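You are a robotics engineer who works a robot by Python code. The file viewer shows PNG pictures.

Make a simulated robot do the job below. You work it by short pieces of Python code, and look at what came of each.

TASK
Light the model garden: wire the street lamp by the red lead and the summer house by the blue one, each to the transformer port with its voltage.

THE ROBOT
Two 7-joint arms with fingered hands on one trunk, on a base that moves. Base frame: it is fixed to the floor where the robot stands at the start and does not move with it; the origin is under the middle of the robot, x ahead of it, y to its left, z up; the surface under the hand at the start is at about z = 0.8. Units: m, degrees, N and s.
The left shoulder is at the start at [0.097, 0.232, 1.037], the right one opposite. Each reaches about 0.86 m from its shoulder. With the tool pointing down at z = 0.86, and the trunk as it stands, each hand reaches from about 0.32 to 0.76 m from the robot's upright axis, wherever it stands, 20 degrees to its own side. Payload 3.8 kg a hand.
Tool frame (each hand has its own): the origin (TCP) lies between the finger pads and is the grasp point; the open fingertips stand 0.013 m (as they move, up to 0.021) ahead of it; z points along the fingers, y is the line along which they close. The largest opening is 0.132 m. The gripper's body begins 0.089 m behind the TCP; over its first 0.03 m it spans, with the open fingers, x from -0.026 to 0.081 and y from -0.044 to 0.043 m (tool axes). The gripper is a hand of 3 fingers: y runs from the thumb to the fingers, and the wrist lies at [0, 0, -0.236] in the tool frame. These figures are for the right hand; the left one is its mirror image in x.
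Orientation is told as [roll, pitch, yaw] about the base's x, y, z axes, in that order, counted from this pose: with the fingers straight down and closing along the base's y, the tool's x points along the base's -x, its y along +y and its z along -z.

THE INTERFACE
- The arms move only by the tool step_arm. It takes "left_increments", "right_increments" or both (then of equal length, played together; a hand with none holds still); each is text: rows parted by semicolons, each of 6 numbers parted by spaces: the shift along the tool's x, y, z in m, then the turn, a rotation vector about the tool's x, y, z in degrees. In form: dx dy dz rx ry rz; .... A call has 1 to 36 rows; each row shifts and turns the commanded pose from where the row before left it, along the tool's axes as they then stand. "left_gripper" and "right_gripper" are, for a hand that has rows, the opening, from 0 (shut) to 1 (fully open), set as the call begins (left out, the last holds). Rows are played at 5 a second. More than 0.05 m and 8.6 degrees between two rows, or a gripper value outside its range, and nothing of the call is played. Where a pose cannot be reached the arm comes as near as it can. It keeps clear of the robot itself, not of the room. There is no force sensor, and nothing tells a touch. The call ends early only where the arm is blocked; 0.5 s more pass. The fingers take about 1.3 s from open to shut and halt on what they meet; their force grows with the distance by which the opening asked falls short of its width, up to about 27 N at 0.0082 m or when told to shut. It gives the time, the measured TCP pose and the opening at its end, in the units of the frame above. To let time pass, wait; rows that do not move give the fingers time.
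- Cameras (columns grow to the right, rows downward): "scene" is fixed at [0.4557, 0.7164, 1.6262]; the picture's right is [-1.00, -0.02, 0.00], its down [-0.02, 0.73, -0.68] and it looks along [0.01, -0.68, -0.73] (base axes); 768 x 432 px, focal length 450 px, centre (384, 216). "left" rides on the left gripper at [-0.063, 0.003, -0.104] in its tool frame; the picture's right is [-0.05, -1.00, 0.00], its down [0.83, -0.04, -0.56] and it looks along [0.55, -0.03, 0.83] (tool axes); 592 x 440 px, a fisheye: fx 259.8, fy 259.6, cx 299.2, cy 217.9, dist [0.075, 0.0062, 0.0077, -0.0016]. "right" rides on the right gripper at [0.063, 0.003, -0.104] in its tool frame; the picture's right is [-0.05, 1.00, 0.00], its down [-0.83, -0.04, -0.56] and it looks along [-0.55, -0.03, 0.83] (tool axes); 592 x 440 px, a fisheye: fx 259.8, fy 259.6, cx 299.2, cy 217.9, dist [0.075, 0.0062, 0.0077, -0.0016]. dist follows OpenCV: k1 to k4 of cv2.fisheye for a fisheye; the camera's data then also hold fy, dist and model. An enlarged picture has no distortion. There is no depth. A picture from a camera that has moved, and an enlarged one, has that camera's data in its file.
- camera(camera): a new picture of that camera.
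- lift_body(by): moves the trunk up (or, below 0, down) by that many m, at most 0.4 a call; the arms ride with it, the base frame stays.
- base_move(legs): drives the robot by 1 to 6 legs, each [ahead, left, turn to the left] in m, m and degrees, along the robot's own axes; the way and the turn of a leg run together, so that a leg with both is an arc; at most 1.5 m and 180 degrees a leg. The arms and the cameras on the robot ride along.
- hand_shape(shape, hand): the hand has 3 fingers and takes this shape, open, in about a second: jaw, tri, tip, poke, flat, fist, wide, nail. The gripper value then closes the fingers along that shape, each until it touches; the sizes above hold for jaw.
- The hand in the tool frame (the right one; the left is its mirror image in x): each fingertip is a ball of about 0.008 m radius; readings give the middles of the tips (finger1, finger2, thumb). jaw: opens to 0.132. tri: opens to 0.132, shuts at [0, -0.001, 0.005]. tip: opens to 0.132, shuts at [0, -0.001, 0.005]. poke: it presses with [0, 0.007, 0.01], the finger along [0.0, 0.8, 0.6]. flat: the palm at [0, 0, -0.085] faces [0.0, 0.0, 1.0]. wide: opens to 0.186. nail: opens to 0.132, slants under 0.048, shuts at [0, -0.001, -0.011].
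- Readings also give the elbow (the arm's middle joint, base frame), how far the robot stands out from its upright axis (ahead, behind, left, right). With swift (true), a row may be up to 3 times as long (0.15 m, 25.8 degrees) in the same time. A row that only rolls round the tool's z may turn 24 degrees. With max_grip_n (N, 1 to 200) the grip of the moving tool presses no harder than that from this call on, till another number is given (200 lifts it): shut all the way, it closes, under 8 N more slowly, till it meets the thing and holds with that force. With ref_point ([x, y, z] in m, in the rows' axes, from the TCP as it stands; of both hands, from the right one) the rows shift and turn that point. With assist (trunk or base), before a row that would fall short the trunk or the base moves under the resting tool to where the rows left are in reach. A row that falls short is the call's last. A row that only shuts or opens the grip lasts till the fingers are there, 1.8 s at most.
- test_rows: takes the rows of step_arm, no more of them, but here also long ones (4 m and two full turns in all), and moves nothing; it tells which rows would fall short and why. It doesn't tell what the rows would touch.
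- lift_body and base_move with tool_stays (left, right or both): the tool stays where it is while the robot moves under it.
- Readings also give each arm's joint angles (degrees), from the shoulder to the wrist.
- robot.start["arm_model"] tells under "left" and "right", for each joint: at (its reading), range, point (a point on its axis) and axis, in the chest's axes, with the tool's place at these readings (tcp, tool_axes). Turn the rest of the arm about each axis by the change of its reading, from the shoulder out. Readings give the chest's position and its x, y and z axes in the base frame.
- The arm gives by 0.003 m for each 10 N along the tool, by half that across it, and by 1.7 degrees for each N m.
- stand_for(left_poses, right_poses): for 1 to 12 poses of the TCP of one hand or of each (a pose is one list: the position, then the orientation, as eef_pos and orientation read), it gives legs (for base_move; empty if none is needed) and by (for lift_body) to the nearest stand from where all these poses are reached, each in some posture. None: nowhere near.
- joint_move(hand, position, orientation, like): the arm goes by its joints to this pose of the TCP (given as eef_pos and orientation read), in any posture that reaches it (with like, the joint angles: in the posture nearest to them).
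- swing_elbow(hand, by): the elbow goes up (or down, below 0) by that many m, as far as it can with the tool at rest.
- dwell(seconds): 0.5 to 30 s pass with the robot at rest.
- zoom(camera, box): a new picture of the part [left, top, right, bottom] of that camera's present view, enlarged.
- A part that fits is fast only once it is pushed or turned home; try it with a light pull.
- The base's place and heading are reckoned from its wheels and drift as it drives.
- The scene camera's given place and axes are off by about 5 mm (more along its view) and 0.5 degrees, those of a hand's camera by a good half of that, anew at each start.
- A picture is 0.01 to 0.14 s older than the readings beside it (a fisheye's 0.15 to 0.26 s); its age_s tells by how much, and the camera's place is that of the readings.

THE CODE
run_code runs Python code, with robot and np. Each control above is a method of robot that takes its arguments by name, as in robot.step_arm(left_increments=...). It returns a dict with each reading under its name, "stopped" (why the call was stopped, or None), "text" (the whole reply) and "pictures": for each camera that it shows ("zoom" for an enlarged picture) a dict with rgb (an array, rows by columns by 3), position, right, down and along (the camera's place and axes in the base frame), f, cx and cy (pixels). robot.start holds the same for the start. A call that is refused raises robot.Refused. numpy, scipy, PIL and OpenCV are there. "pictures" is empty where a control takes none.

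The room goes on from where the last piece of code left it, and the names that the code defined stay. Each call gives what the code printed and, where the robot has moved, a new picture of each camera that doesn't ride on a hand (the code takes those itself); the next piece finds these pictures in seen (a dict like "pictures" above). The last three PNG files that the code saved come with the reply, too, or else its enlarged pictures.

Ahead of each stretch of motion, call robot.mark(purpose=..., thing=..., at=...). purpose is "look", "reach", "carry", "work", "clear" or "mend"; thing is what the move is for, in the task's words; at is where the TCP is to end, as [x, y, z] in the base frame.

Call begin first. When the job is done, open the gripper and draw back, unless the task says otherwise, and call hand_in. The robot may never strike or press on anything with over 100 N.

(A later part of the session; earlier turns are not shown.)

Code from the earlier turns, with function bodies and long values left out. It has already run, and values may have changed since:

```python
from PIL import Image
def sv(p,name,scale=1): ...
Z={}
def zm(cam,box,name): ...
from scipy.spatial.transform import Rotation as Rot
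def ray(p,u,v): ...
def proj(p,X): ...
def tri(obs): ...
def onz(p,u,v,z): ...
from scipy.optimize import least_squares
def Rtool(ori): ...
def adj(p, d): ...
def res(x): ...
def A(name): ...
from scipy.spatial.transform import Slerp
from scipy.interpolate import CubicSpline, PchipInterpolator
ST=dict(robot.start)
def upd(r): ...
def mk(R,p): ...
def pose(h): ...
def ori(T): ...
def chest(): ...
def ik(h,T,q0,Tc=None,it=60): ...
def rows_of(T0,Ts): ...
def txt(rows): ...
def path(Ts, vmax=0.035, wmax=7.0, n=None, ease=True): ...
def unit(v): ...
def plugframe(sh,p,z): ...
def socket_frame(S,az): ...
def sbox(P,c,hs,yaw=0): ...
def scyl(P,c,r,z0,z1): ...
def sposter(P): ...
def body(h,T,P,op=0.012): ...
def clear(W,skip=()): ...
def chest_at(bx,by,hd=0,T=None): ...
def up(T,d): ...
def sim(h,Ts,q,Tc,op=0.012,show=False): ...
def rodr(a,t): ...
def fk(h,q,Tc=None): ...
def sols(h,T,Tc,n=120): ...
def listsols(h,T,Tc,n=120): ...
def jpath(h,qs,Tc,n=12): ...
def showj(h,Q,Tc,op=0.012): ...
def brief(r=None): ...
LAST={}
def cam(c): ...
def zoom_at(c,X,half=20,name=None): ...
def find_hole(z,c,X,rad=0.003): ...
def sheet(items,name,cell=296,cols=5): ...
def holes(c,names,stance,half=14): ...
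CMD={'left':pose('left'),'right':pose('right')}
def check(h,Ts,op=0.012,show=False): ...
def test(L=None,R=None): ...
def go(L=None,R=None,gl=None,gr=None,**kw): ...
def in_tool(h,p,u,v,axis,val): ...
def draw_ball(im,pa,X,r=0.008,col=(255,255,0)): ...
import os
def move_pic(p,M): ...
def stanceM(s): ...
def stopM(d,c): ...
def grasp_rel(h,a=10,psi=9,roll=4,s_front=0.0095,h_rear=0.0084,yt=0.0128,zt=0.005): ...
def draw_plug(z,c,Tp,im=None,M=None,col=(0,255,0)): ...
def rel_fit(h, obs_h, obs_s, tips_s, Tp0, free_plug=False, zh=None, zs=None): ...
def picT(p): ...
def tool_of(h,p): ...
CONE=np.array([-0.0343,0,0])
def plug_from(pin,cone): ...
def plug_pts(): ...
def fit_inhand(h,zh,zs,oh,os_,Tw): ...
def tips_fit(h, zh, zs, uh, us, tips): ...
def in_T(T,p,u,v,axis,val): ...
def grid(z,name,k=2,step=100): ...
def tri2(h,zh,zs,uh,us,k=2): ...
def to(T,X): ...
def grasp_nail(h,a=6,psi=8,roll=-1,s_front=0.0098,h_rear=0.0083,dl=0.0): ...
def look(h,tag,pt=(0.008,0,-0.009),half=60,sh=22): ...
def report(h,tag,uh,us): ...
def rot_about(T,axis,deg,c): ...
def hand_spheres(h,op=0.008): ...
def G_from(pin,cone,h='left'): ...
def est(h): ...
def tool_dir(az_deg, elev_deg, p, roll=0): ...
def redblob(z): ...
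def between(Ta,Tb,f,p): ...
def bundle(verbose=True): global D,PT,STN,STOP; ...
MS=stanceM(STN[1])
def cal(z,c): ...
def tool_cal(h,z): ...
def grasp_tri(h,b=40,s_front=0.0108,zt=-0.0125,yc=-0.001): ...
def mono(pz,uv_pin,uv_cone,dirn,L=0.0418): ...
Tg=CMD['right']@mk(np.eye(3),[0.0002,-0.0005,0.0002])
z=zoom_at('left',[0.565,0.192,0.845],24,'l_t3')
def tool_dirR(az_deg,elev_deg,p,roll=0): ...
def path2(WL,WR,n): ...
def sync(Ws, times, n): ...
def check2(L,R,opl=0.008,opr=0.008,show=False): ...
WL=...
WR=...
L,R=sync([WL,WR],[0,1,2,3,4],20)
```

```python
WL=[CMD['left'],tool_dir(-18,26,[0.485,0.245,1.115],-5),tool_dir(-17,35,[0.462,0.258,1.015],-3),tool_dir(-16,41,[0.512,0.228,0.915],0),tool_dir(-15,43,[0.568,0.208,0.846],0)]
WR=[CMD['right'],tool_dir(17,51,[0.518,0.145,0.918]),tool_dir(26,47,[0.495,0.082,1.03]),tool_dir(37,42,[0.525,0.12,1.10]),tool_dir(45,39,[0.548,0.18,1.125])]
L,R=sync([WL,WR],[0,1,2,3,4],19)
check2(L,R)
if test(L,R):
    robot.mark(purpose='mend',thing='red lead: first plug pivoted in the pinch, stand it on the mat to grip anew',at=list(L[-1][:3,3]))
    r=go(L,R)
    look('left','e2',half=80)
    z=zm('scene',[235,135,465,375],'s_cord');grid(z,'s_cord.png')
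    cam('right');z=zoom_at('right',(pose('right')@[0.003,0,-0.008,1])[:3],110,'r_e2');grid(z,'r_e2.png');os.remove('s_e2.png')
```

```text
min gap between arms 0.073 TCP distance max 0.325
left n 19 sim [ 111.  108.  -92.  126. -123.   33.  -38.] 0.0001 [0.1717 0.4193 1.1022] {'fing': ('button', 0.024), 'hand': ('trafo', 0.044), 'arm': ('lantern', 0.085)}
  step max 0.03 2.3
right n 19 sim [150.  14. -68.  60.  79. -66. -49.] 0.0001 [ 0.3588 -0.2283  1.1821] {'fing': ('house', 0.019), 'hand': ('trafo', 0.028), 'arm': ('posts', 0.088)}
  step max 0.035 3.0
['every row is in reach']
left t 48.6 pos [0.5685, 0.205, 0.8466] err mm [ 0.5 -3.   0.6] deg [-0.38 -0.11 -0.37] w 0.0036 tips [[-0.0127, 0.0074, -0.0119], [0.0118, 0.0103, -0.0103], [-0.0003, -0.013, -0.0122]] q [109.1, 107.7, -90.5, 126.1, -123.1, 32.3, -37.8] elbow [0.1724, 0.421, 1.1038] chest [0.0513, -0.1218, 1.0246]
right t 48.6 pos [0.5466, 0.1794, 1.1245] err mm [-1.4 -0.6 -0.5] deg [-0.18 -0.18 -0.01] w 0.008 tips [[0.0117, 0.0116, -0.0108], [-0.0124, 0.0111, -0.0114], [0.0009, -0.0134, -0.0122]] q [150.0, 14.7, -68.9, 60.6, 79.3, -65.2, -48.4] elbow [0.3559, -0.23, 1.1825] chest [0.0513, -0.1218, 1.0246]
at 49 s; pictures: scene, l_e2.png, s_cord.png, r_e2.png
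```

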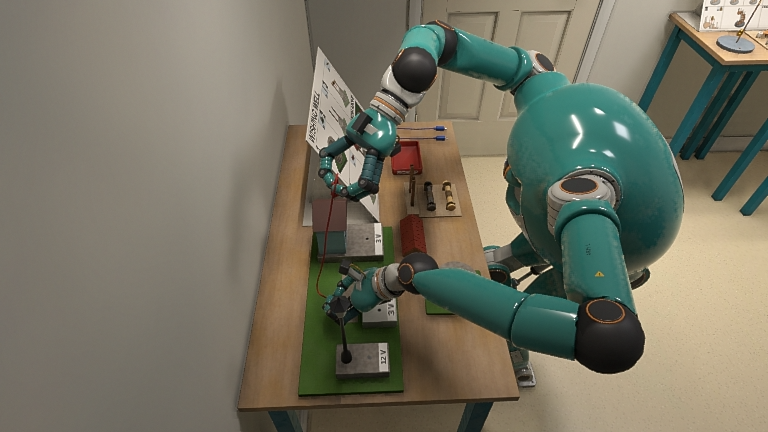

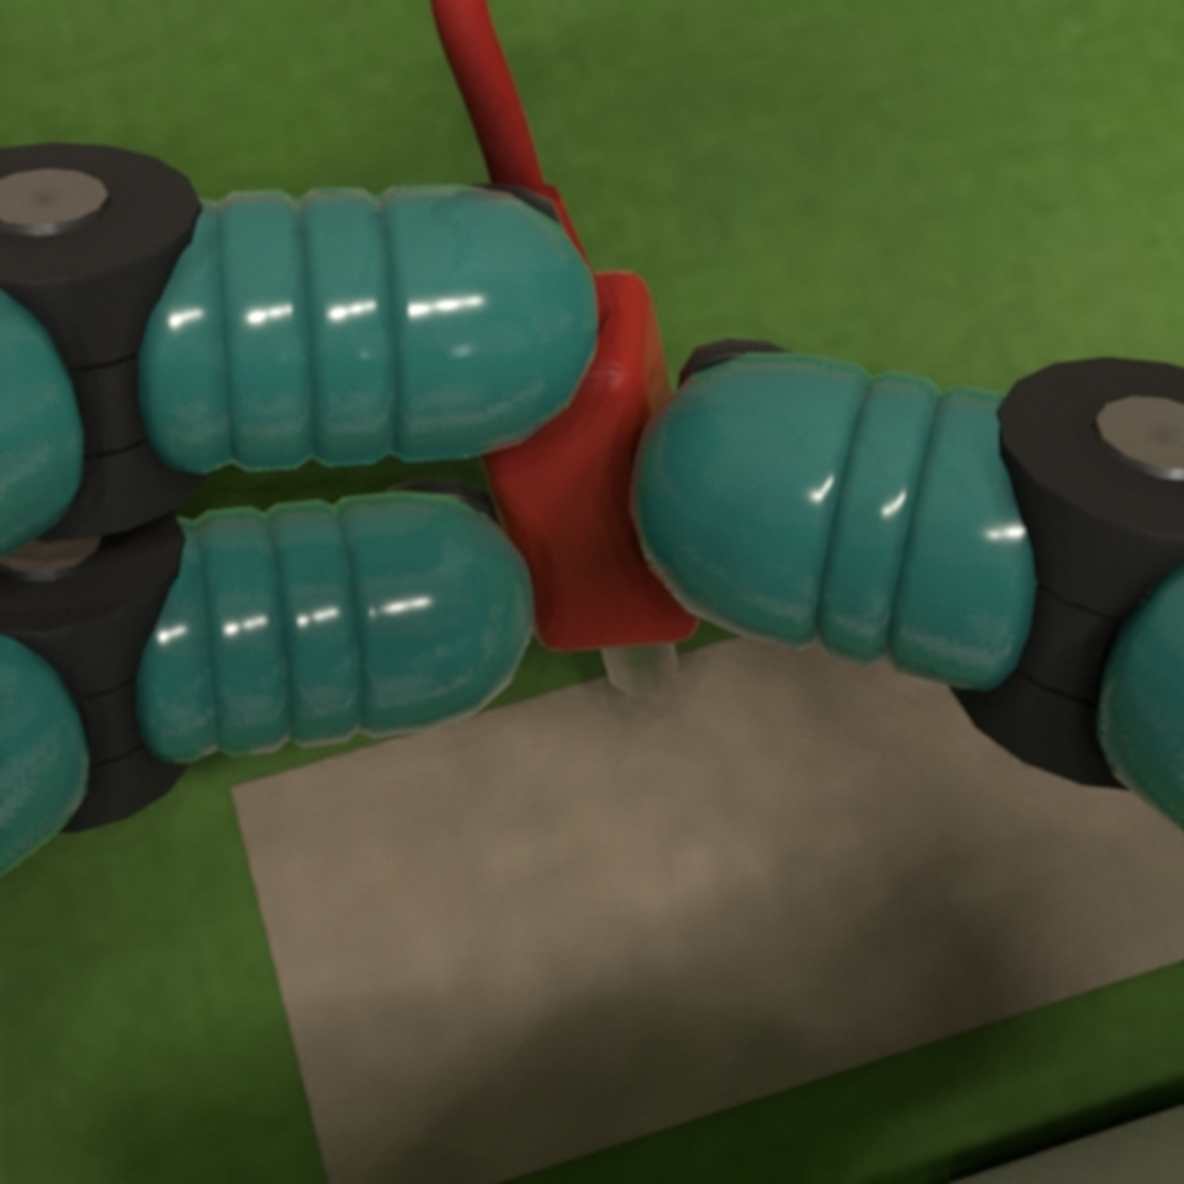

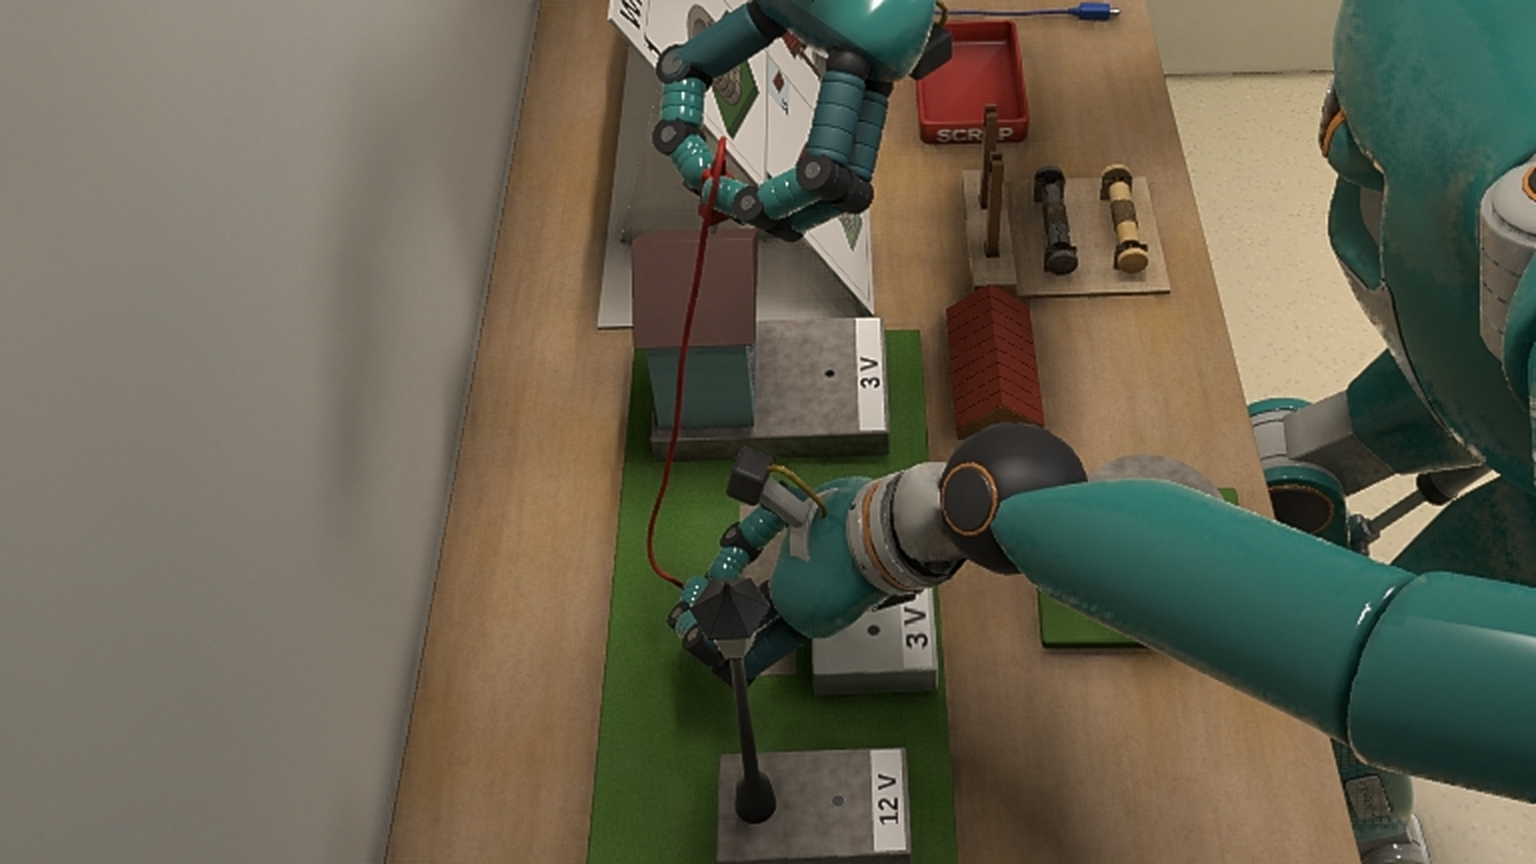

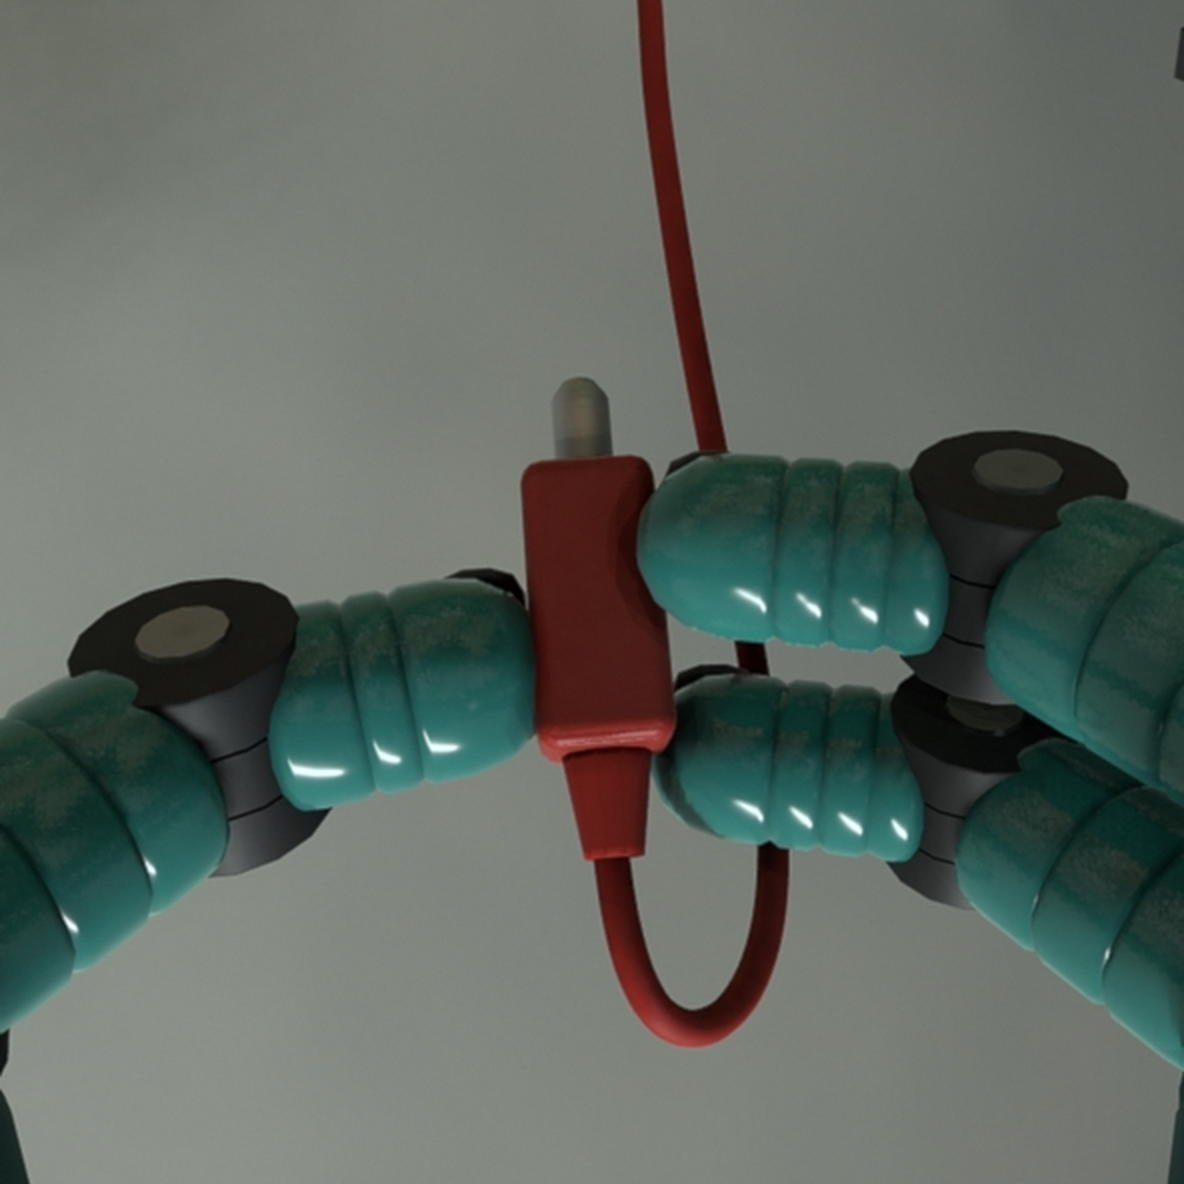

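```python
TR=CMD['right'];TL=CMD['left']
R=path([TR,up(TR,[0.008,-0.008,0.017])],n=5);L=[TL]*5
r=go(L,R,gl=0.22)
cam('left');z=zoom_at('left',(pose('left')@[0.008,0,-0.005,1])[:3],90,'l_e3');grid(z,'l_e3.png')
z=zm('scene',[275,255,395,345],'s_e3');grid(z,'s_e3.png')
cam('right');sv(LAST['right'],'r.png',2)
```

```text
left t 50.1 pos [0.5685, 0.2052, 0.8469] err mm [ 0.5 -2.8  0.9] deg [-0.31 -0.12 -0.29] w 0.0285 tips [[-0.0122, 0.0218, -0.0105], [0.0123, 0.0231, -0.01], [0.0, -0.024, -0.0118]] q [109.1, 107.7, -90.5, 126.1, -123.0, 32.4, -37.9] elbow [0.1724, 0.421, 1.1038] chest [0.0513, -0.1218, 1.0246]
right t 50.1 pos [0.5542, 0.1709, 1.143] err mm [-1.8 -1.1  1. ] deg [-0.13 -0.13 -0.03] w 0.008 tips [[0.0117, 0.0116, -0.0108], [-0.0124, 0.0111, -0.0114], [0.0009, -0.0134, -0.0122]] q [150.8, 15.2, -67.5, 58.1, 80.7, -66.3, -51.6] elbow [0.3545, -0.229, 1.1889] chest [0.0513, -0.1218, 1.0246]
at 50 s; pictures: scene, l_e3.png, s_e3.png, r.png
```

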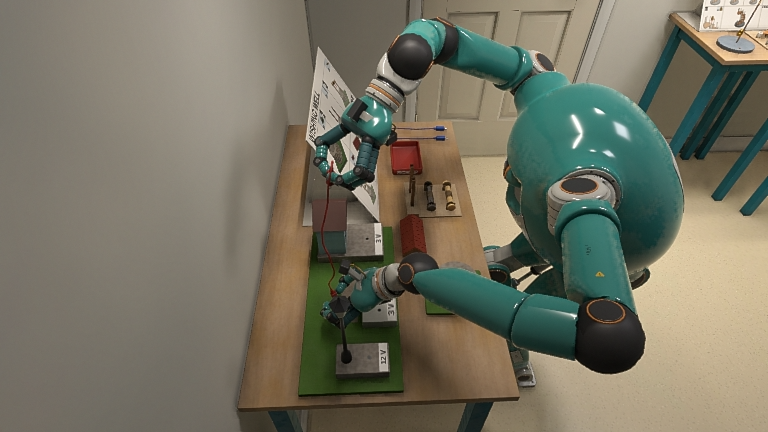

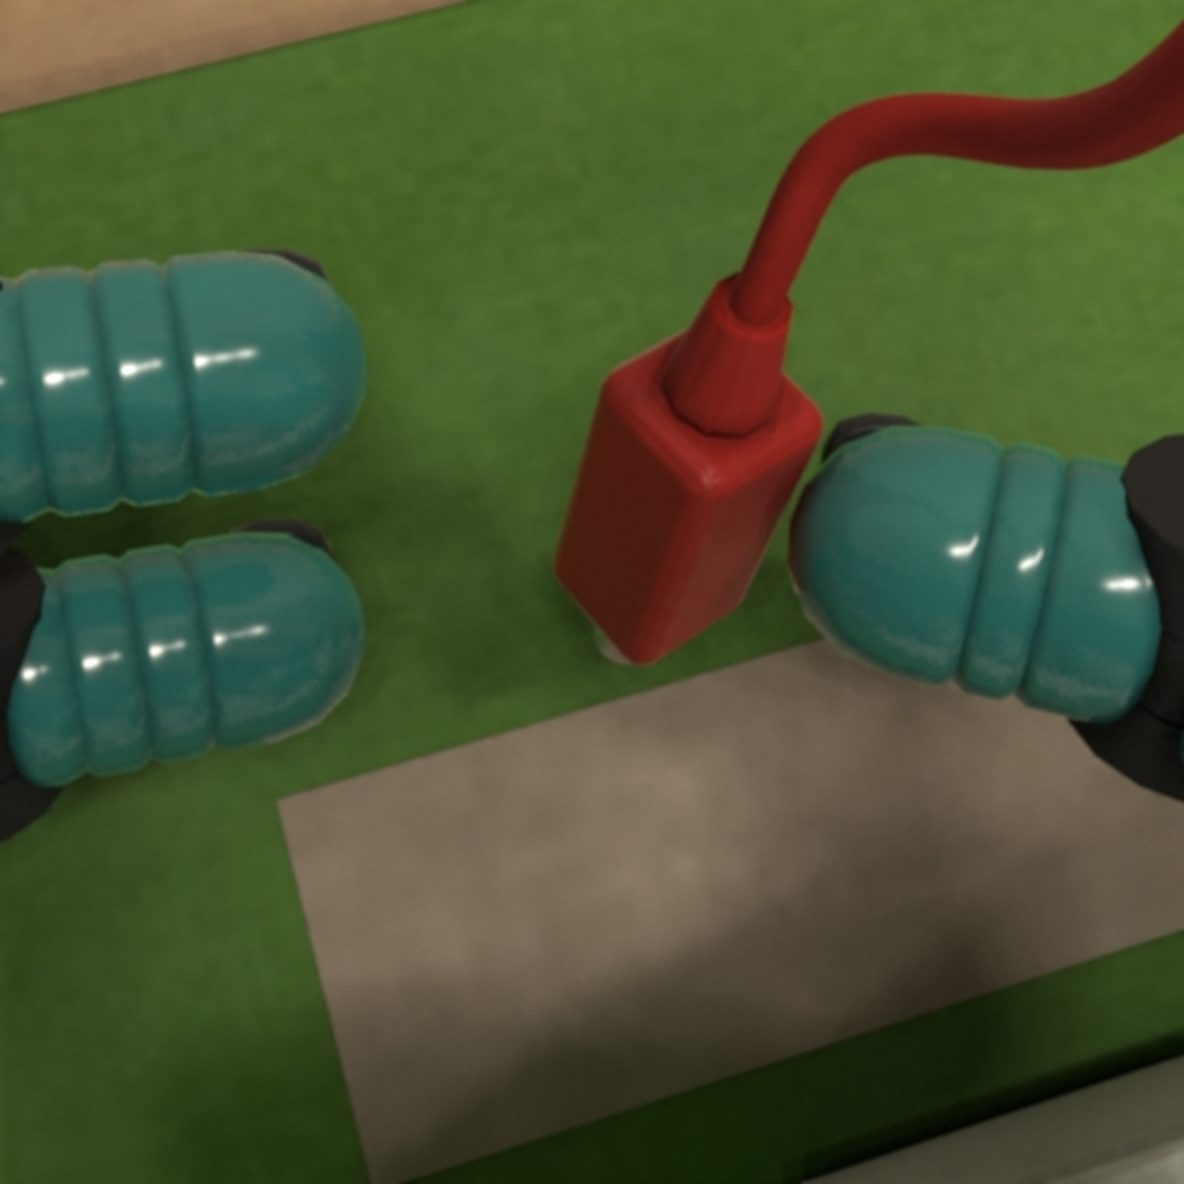

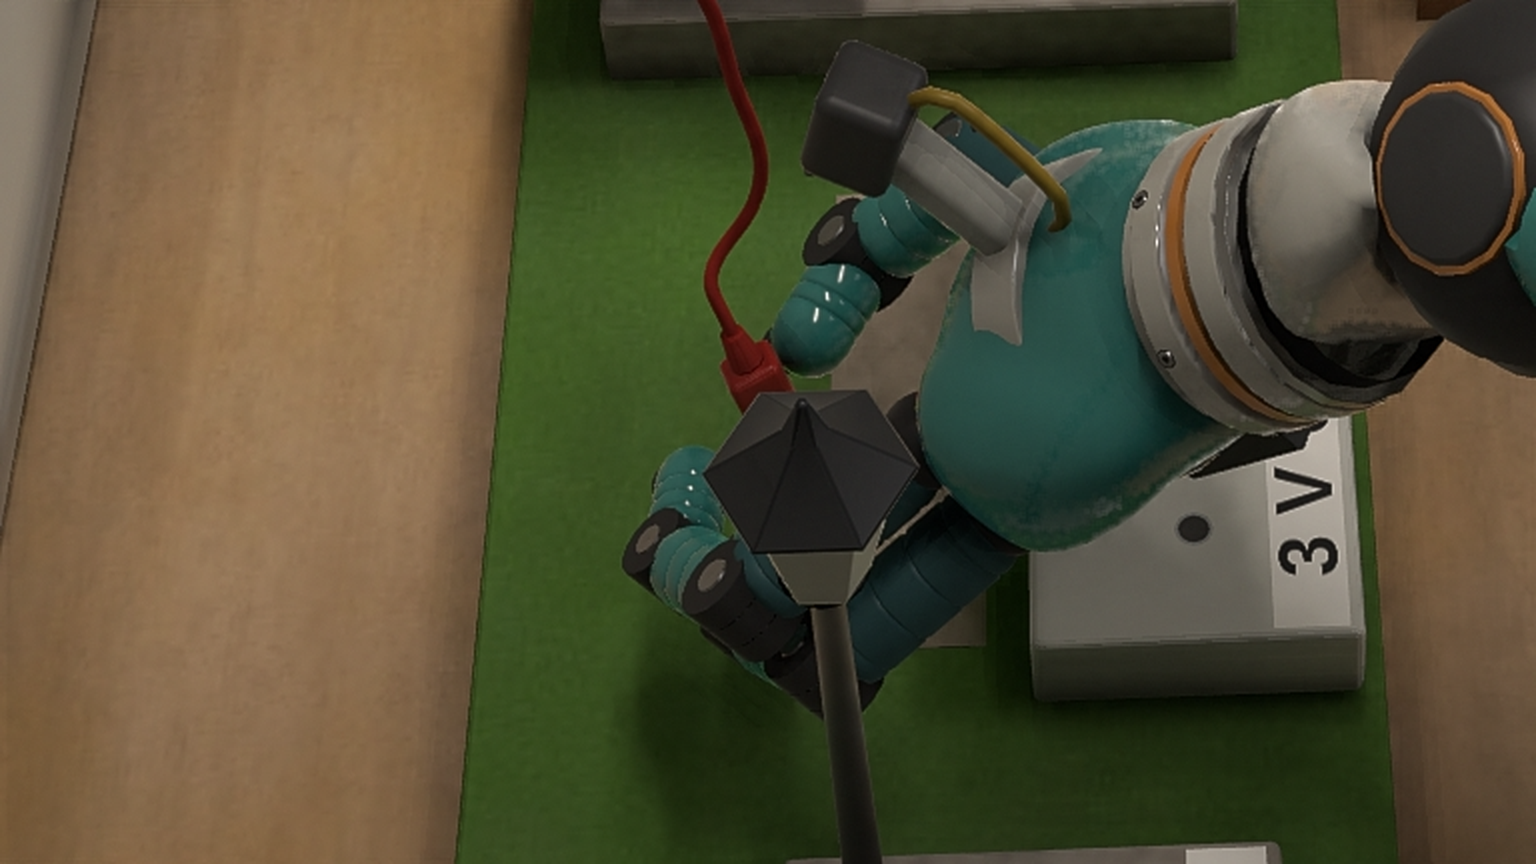

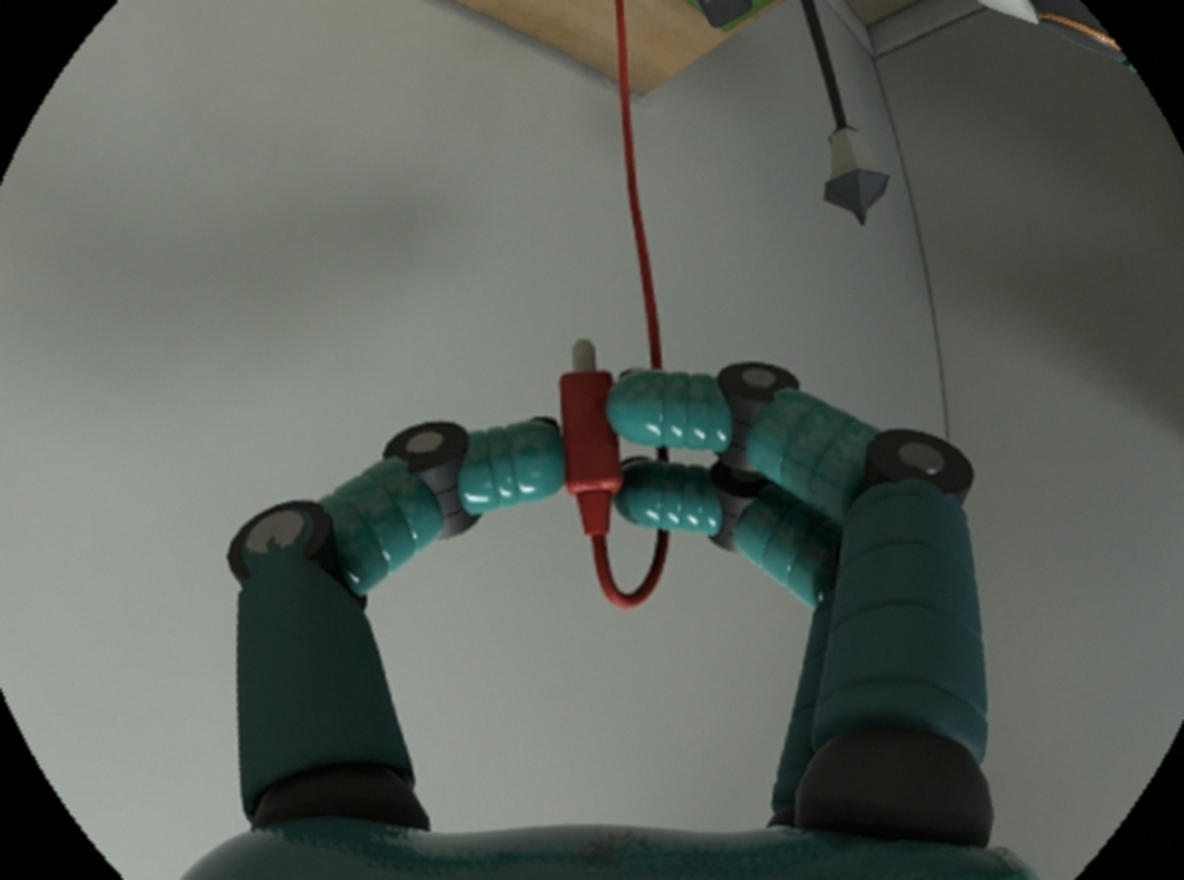

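```python
CW=0.0054 # half width to the rounded corner
def fit_plug(obs,Tp0,prior=None):
    def res(x):
        Tp=stopM(x,Tp0[:3,3])@Tp0;r=[]
        for p,X,u,v,sg in obs: r+=list((proj(p,(Tp@np.r_[X,1])[:3])-[u/2,v/2])/sg)
        if prior: r+=list(prior(Tp))
        return np.array(r)
    s=least_squares(res,np.zeros(6),x_scale=[0.001]*3+[0.03]*3);print('res',s.fun.round(1))
    return stopM(s.x,Tp0[:3,3])@Tp0
pl=cal(Z['l_e3'],'left');ps=cal(Z['s_e3'],'scene')
X,e=tri([(pl,757/2,300/2),(ps,732/2,331/2)]);print('cone',X,e)
Tp0=plugframe([0.555,0.2,0.822],[-0.2,0.1,-1],[np.cos(0.4),np.sin(0.4),0]);print(Tp0[:3,1])
RR,FF=-0.0248,-0.0005
obs=[(pl,[RR,CW,-CW],708,490,3),(pl,[RR,CW,CW],606,383,3),(pl,[RR,-CW,-CW],822,418,3),(pl,[FF,CW,-CW],640,662,3),(pl,[FF,CW,CW],557,570,3),(pl,[FF,-CW,-CW],741,598,4),(pl,CONE,757,300,3),(ps,CONE,732,331,2)]
Tp=fit_plug(obs,Tp0);print(Tp,'tip',(Tp@[0.0098,0,0,1])[:3])
im=draw_plug(Z['l_e3'],'left',Tp,M=MS);Image.fromarray(im).resize((1184,1184),Image.LANCZOS).save('a.png')
im=draw_plug(Z['s_e3'],'scene',Tp);Image.fromarray(im).resize((1536,864),Image.LANCZOS).save('b.png')
```

```text
cone [0.5697 0.1966 0.8709] [0.0003 0.0003]
[-0.3839  0.908   0.1676]
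res [ 0.6  0.2 -0.2 -0.9  1.1 -0.2  0.1  0.9 -0.7 -0.6  0.1 -0.  -0.8  0.8 -0.7  0.6]
[[-0.3185 -0.3577  0.8779  0.5592]
 [ 0.1968  0.881   0.4303  0.2033]
 [-0.9273  0.3098 -0.2102  0.8378]
 [ 0.      0.      0.      1.    ]] tip [0.5561 0.2053 0.8287]
at 50 s; pictures: a.png, b.png
```

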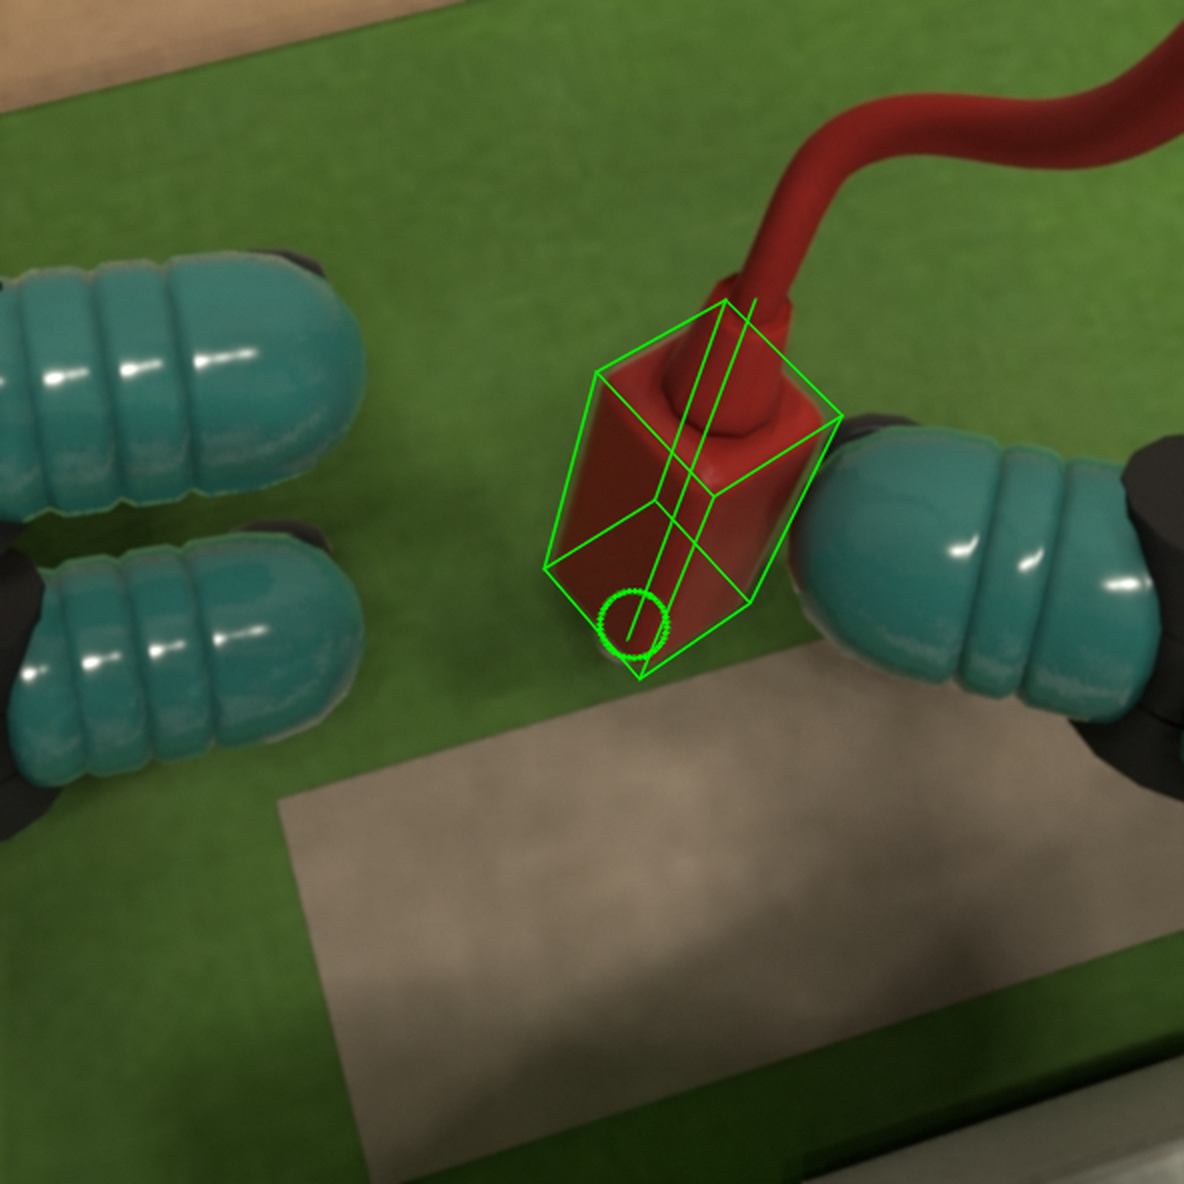

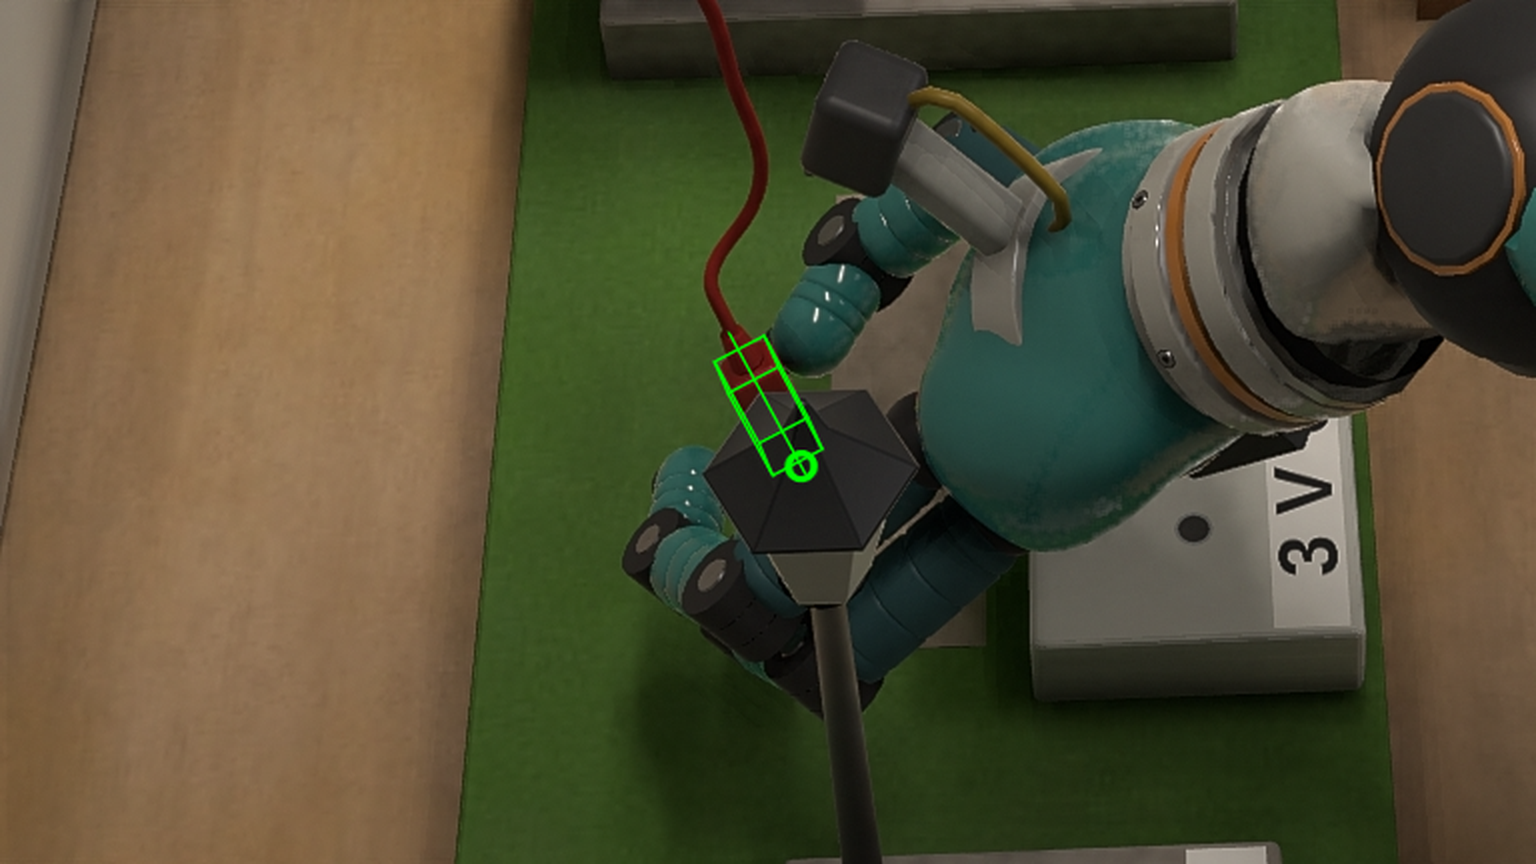

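```python
PR1=Tp
sp=np.array([(732,331),(718,305),(712,280),(720,252),(745,218),(760,178),(755,135),(735,85),(708,0)],float)
t=np.linspace(0,len(sp)-1,300);spi=np.c_[np.interp(t,range(len(sp)),sp[:,0]),np.interp(t,range(len(sp)),sp[:,1])]
cord=[]
for uv in[(790,220),(830,155),(920,125),(1070,135),(1180,85)]:
    c=[tri([(pl,uv[0]/2,uv[1]/2),(ps,a/2,b/2)]) for a,b in spi];e=np.array([x[1][0] for x in c])
    loc=[i for i in range(1,299) if e[i]<=e[i-1] and e[i]<=e[i+1] and e[i]<0.002];print(uv,[(c[i][0].round(3),spi[i].round()) for i in loc])
zz=zm('scene',[275,160,395,310],'s_c4');grid(zz,'s_c4.png');sv(LAST['left'],'l.png',2)
GTL=grasp_tri('left',b=42,zt=-0.0122)
Tg=PR1@GTL;print(Tg,ori(Tg));listsols('left',Tg,chest(),60)
```

```text
(790, 220) [(array([0.572, 0.195, 0.878]), array([718., 305.]))]
(830, 155) [(array([0.573, 0.194, 0.885]), array([712., 281.]))]
(920, 125) [(array([0.571, 0.191, 0.89 ]), array([720., 254.]))]
(1070, 135) [(array([0.565, 0.189, 0.901]), array([746., 215.]))]
(1180, 85) [(array([0.562, 0.19 , 0.912]), array([756., 187.]))]
[[ 0.8655  0.3577  0.3507  0.5699]
 [ 0.1881 -0.881   0.4342  0.204 ]
 [ 0.4643 -0.3098 -0.8297  0.8448]
 [ 0.      0.      0.      1.    ]] [ -20.4764   27.6641 -167.7388]
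    [  85.   67.  -39.  113.   50. -115.  -24.] [0.322 0.34  0.966] ('house', 0.058)
    [-66. 141. 100. 104.  64. -94. -15.] [0.298 0.331 1.074] ('house', 0.058)
    [118.  78. -85. 114.  66. -94. -10.] [0.318 0.344 1.086] ('house', 0.058)
    [ 134.   78. -106.  114.   71.  -85.   -7.] [0.316 0.33  1.13 ] ('house', 0.058)
    [ 137.   77. -109.  114.   72.  -83.   -6.] [0.316 0.326 1.139] ('house', 0.058)
    [-28. 147.  51. 105.  82. -72.  -9.] [0.293 0.287 1.173] ('house', 0.058)
    [ 152.   72. -131.  113.   77.  -72.   -3.] [0.315 0.297 1.188] ('house', 0.058)
    [  85.   67.  -39.  113. -130.  115.  156.] [0.322 0.34  0.966] ('house', 0.058)
    [ -66.  141.  100.  104. -116.   94.  165.] [0.298 0.331 1.074] ('house', 0.058)
    [150. -21. 127. 113.  88.  45.  47.] [ 0.306 -0.13   1.097] ('house', 0.058)
    [162.  -9. 146. 113.  75.  27.  52.] [ 0.307 -0.095  1.176] ('house', 0.058)
at 50 s; pictures: s_c4.png, l.png
```

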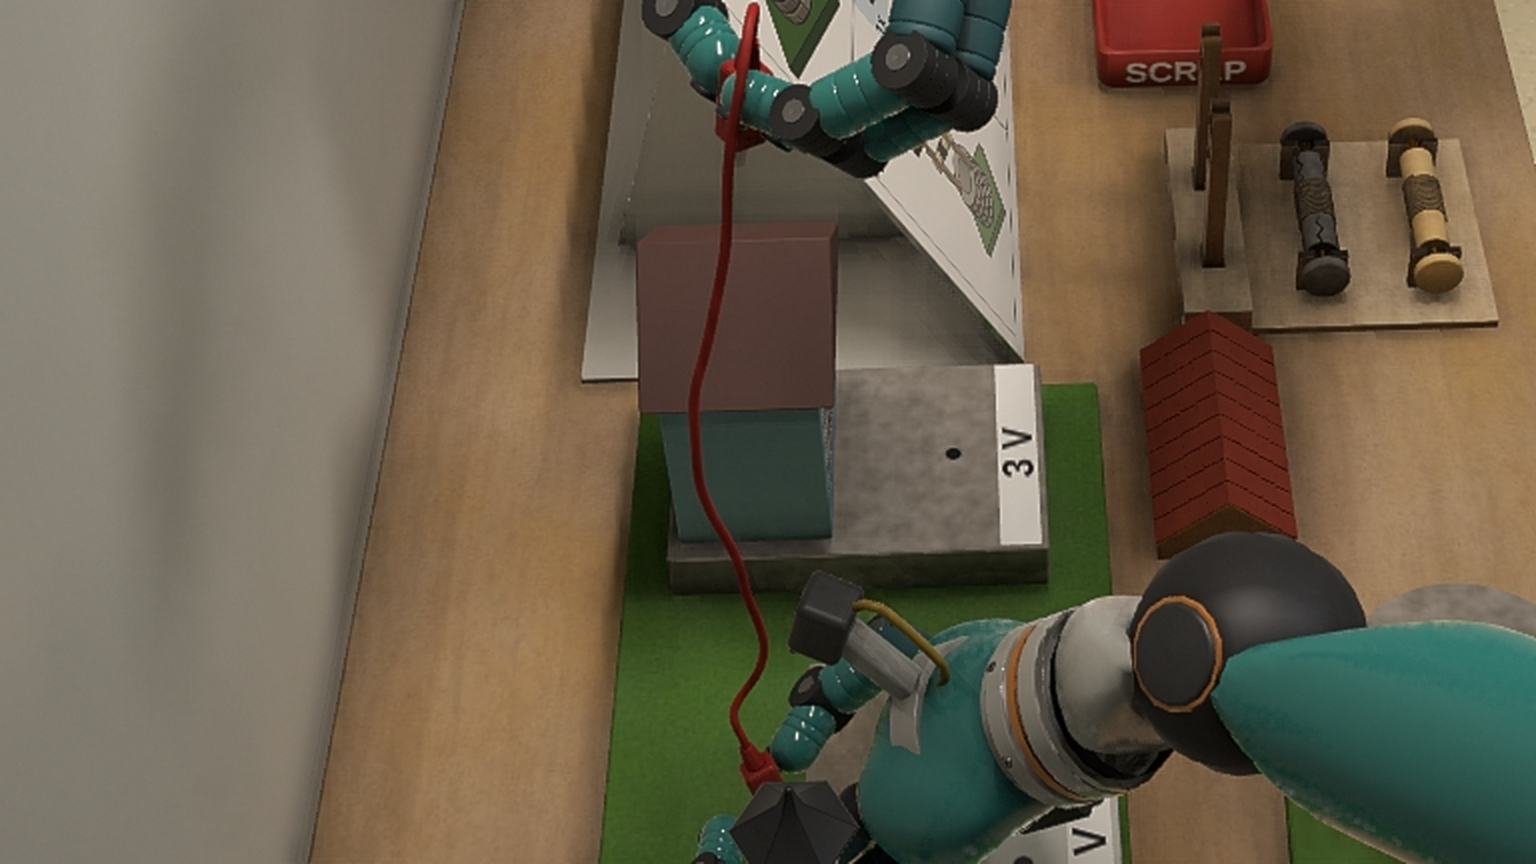

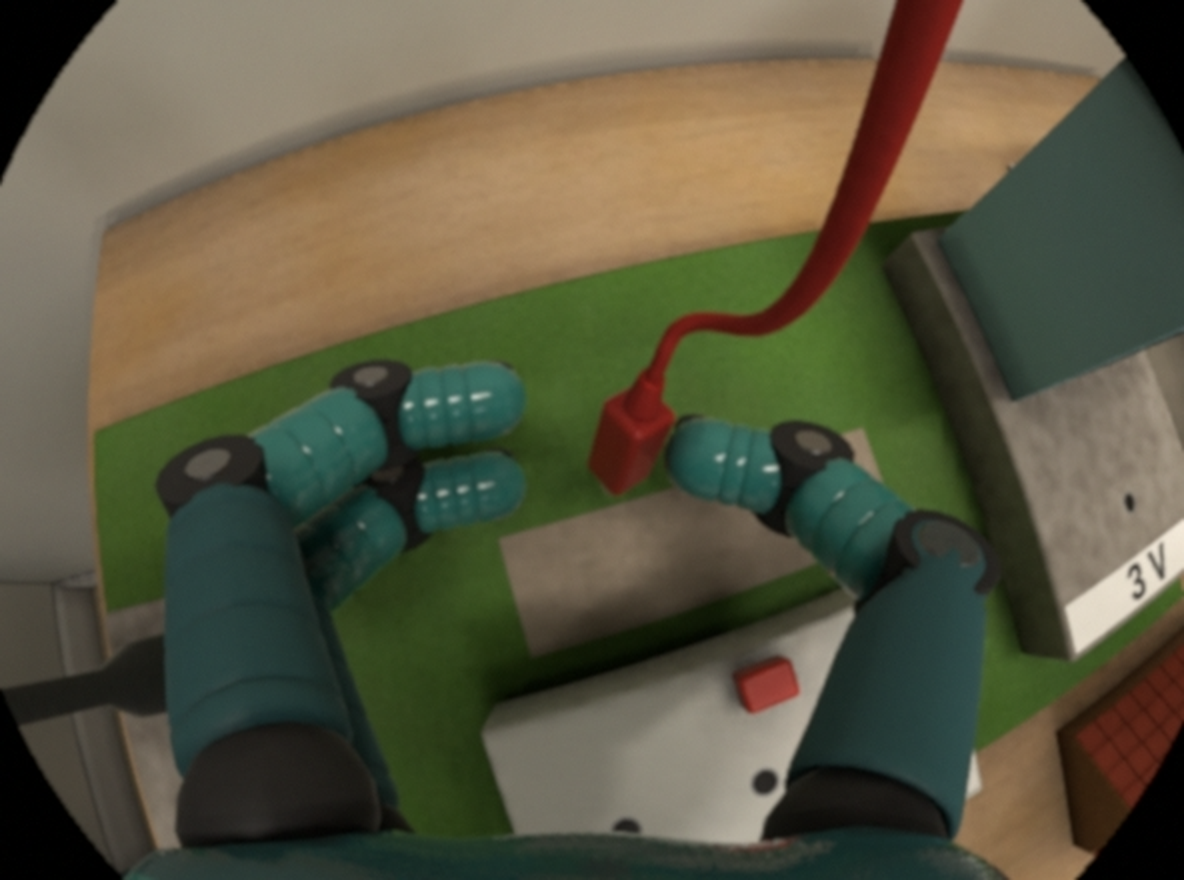

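```python
def grasp_tri_top(h,b=48,s_front=0.0103,zt=-0.0118,yc=-0.001):
    sx=-1 if h=='right' else 1;br=np.radians(b)
    p=np.array([sx*np.sin(br),0,np.cos(br)]);c=np.array([0,yc,zt])
    return np.linalg.inv(plugframe(c+p*(s_front+0.012*np.sin(br)),p,[0,0,1]))
GTL=grasp_tri_top('left');Tg=PR1@GTL;print(Tg[:3,3],Tg[:3,2])
ps2=cal(Z['s_c4'],'scene');pL=cal(LAST['left'],'left')
sp=np.array([(745,745),(736,715),(748,688),(763,650),(752,600),(730,550),(703,500),(694,430),(703,360),(720,280),(728,170)],float)
t=np.linspace(0,len(sp)-1,400);spi=np.c_[np.interp(t,range(len(sp)),sp[:,0]),np.interp(t,range(len(sp)),sp[:,1])]
cord=[[0.5697,0.1966,0.871],[0.573,0.194,0.885],[0.571,0.191,0.89],[0.565,0.189,0.901],[0.562,0.19,0.912]]
for uv in[(830,255),(870,170),(905,70),(928,3)]:
    c=[tri([(pL,uv[0]/2,uv[1]/2),(ps2,a/2,b/2)]) for a,b in spi];e=np.array([x[1][0] for x in c]);i=np.argmin(e+1*(np.arange(400)<100));print(uv,c[i][0],e[i],spi[i]);cord.append(c[i][0])
cord+= [[0.572,0.19,1.0],[0.568,0.19,1.1]]
cord=np.array(cord);cp=np.concatenate([np.linspace(a,b,6) for a,b in zip(cord[:-1],cord[1:])])
pp=np.array([(PR1@[-s,0,0,1])[:3] for s in np.linspace(0.002,0.023,8)])
CMD['left']=tool_cal('left',Z['l_e3'])
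T0=CMD['left'];c0=np.array([0,-0.001,-0.0118])
def about_centre(T0,T1,fs,fr,c0):
    sl=Slerp([0,1],Rot.from_matrix([T0[:3,:3],T1[:3,:3]]));a=(T0@np.r_[c0,1])[:3];b=(T1@np.r_[c0,1])[:3]
    return [mk(sl(g).as_matrix(),a+(b-a)*f-sl(g).as_matrix()@c0) for f,g in zip(fs,fr)]
fr=np.array([0.03,0.1,0.2,0.32,0.44,0.56,0.68,0.8,0.9,0.97,1]);fs=np.clip(np.arange(1,12)/5,0,1)
Ts=about_centre(T0,Tg,fs,fr,c0)
for T in Ts:
    f,hb,_=body('left',T,np.zeros((7,3)),0.0285);W=np.r_[f,hb]
    dc=np.linalg.norm(W[:,None,:3]-cp[None],axis=2)-W[:,None,3];dp=np.linalg.norm(W[:,None,:3]-pp[None],axis=2)-W[:,None,3]
    print(T[:3,3],'cord',dc.min().round(4),np.unravel_index(dc.argmin(),dc.shape)[0],'plug axis',dp.min().round(4),'cam',(T@[-0.063,0,-0.11,1])[:3])
check2(Ts,[CMD['right']]*len(Ts),0.0285);test(Ts)
```

```text
[0.5702 0.2058 0.8468] [ 0.4393  0.4515 -0.7766]
(830, 255) [0.5604 0.1912 0.9259] 4.39775749866671e-05 [760.4361 638.3459]
(870, 170) [0.5604 0.1937 0.9374] 8.658945255408982e-05 [757.1278 623.3083]
(905, 70) [0.56   0.1967 0.9463] 7.807306868859787e-06 [755.198  614.5363]
(928, 3) [0.5599 0.1978 0.9504] 4.6609693334201995e-05 [754.0952 609.5238]
[0.5711 0.2052 0.8449] cord 0.0134 47 plug axis 0.0081 cam [0.5353 0.2137 0.9662]
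[0.5717 0.2041 0.8454] cord 0.009 47 plug axis 0.0092 cam [0.5375 0.2083 0.9674]
[0.5722 0.2032 0.8458] cord 0.0039 47 plug axis 0.0103 cam [0.5408 0.2015 0.9686]
[0.5726 0.2025 0.8463] cord -0.001 47 plug axis 0.0117 cam [0.5451 0.1938 0.9697]
[0.573  0.2018 0.8468] cord -0.0046 47 plug axis 0.0132 cam [0.5498 0.1864 0.9705]
[0.5725 0.2027 0.8467] cord -0.0055 47 plug axis 0.0132 cam [0.5543 0.181  0.9703]
[0.572  0.2036 0.8467] cord -0.0041 47 plug axis 0.0132 cam [0.5591 0.176  0.9697]
[0.5714 0.2045 0.8467] cord -0.0008 47 plug axis 0.0132 cam [0.5644 0.1715 0.9689]
[0.5708 0.2051 0.8467] cord 0.0028 47 plug axis 0.0132 cam [0.569  0.1681 0.9679]
[0.5704 0.2056 0.8467] cord 0.0056 47 plug axis 0.0133 cam [0.5723 0.1659 0.9671]
[0.5702 0.2058 0.8468] cord 0.0069 47 plug axis 0.0133 cam [0.5738 0.165  0.9668]
min gap between arms 0.073 TCP distance max 0.299
left n 11 sim [ 119.   80.  -88.  119. -120.   93.   -7.] 0.0001 [0.312  0.3481 1.09  ] {'fing': ('button', 0.029), 'hand': ('house', 0.024), 'arm': ('house', 0.063)}
  step max 0.002 5.4
right n 11 sim [151.  15. -67.  57.  81. -66. -52.] 0.0 [ 0.356  -0.2302  1.1888] {'fing': ('lantern', 0.158), 'hand': ('house', 0.192), 'arm': ('posts', 0.223)}
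  step max 0.0 0.0
['every row is in reach']
at 50 s; pictures: scene
```

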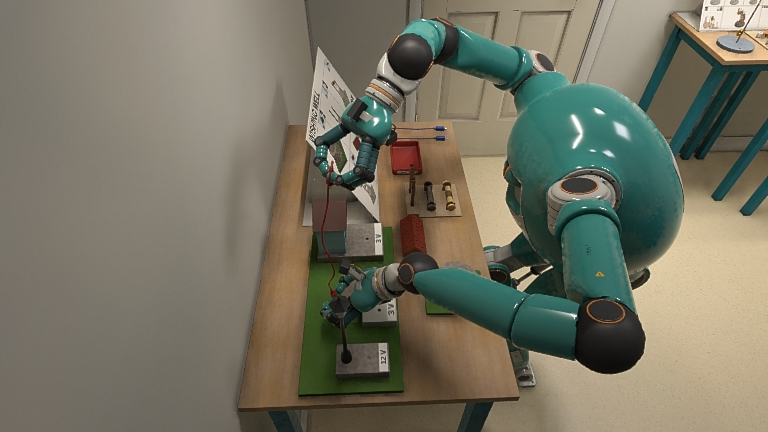

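```python
Ts0=about_centre(T0,Tg,fs,fr,c0)
def pitch_c(T,deg,c0):
    R=rodr([0,1,0],np.radians(deg));return T@mk(R,c0-R@c0)
Ts=[pitch_c(T,-10*np.sin(np.pi*g),c0) for T,g in zip(Ts0,fr)]
dmin=[]
for T in Ts:
    f,hb,_=body('left',T,np.zeros((7,3)),0.0285);W=np.r_[f,hb];dmin.append((np.linalg.norm(W[:,None,:3]-cp[None],axis=2)-W[:,None,3]).min().round(4))
print(dmin);check2(Ts,[CMD['right']]*len(Ts),0.0285)
if test(Ts) and min(dmin)>0.004:
    r=go(Ts)
    cam('left');z=zoom_at('left',(pose('left')@[0.003,0,-0.01,1])[:3],80,'l_e4');grid(z,'l_e4.png')
    cam('scene');z=zoom_at('scene',[0.563,0.2,0.86],30,'s_e4');grid(z,'s_e4.png')
```

```text
[np.float64(0.015), np.float64(0.0143), np.float64(0.0142), np.float64(0.014), np.float64(0.0132), np.float64(0.0115), np.float64(0.0087), np.float64(0.0055), np.float64(0.0048), np.float64(0.0059), np.float64(0.0069)]
min gap between arms 0.073 TCP distance max 0.299
left n 11 sim [ 118.   80.  -86.  119. -120.   93.   -7.] 0.0 [0.312  0.3488 1.087 ] {'fing': ('button', 0.028), 'hand': ('house', 0.024), 'arm': ('house', 0.063)}
  step max 0.002 6.8
right n 11 sim [151.  15. -67.  57.  81. -66. -52.] 0.0 [ 0.356  -0.2302  1.1888] {'fing': ('lantern', 0.158), 'hand': ('house', 0.192), 'arm': ('posts', 0.223)}
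  step max 0.0 0.0
['every row is in reach']
left t 52.8 pos [0.5687, 0.204, 0.8478] err mm [-1.5 -1.8  1. ] deg [-0.27  0.32 -0.09] w 0.0286 tips [[-0.0122, 0.0225, -0.0114], [0.0123, 0.0231, -0.01], [0.0, -0.024, -0.0118]] q [119.9, 80.0, -89.2, 118.8, -119.2, 92.1, -6.2] elbow [0.311, 0.3472, 1.0949] chest [0.0513, -0.1218, 1.0249]
at 53 s; pictures: scene, l_e4.png, s_e4.png
```

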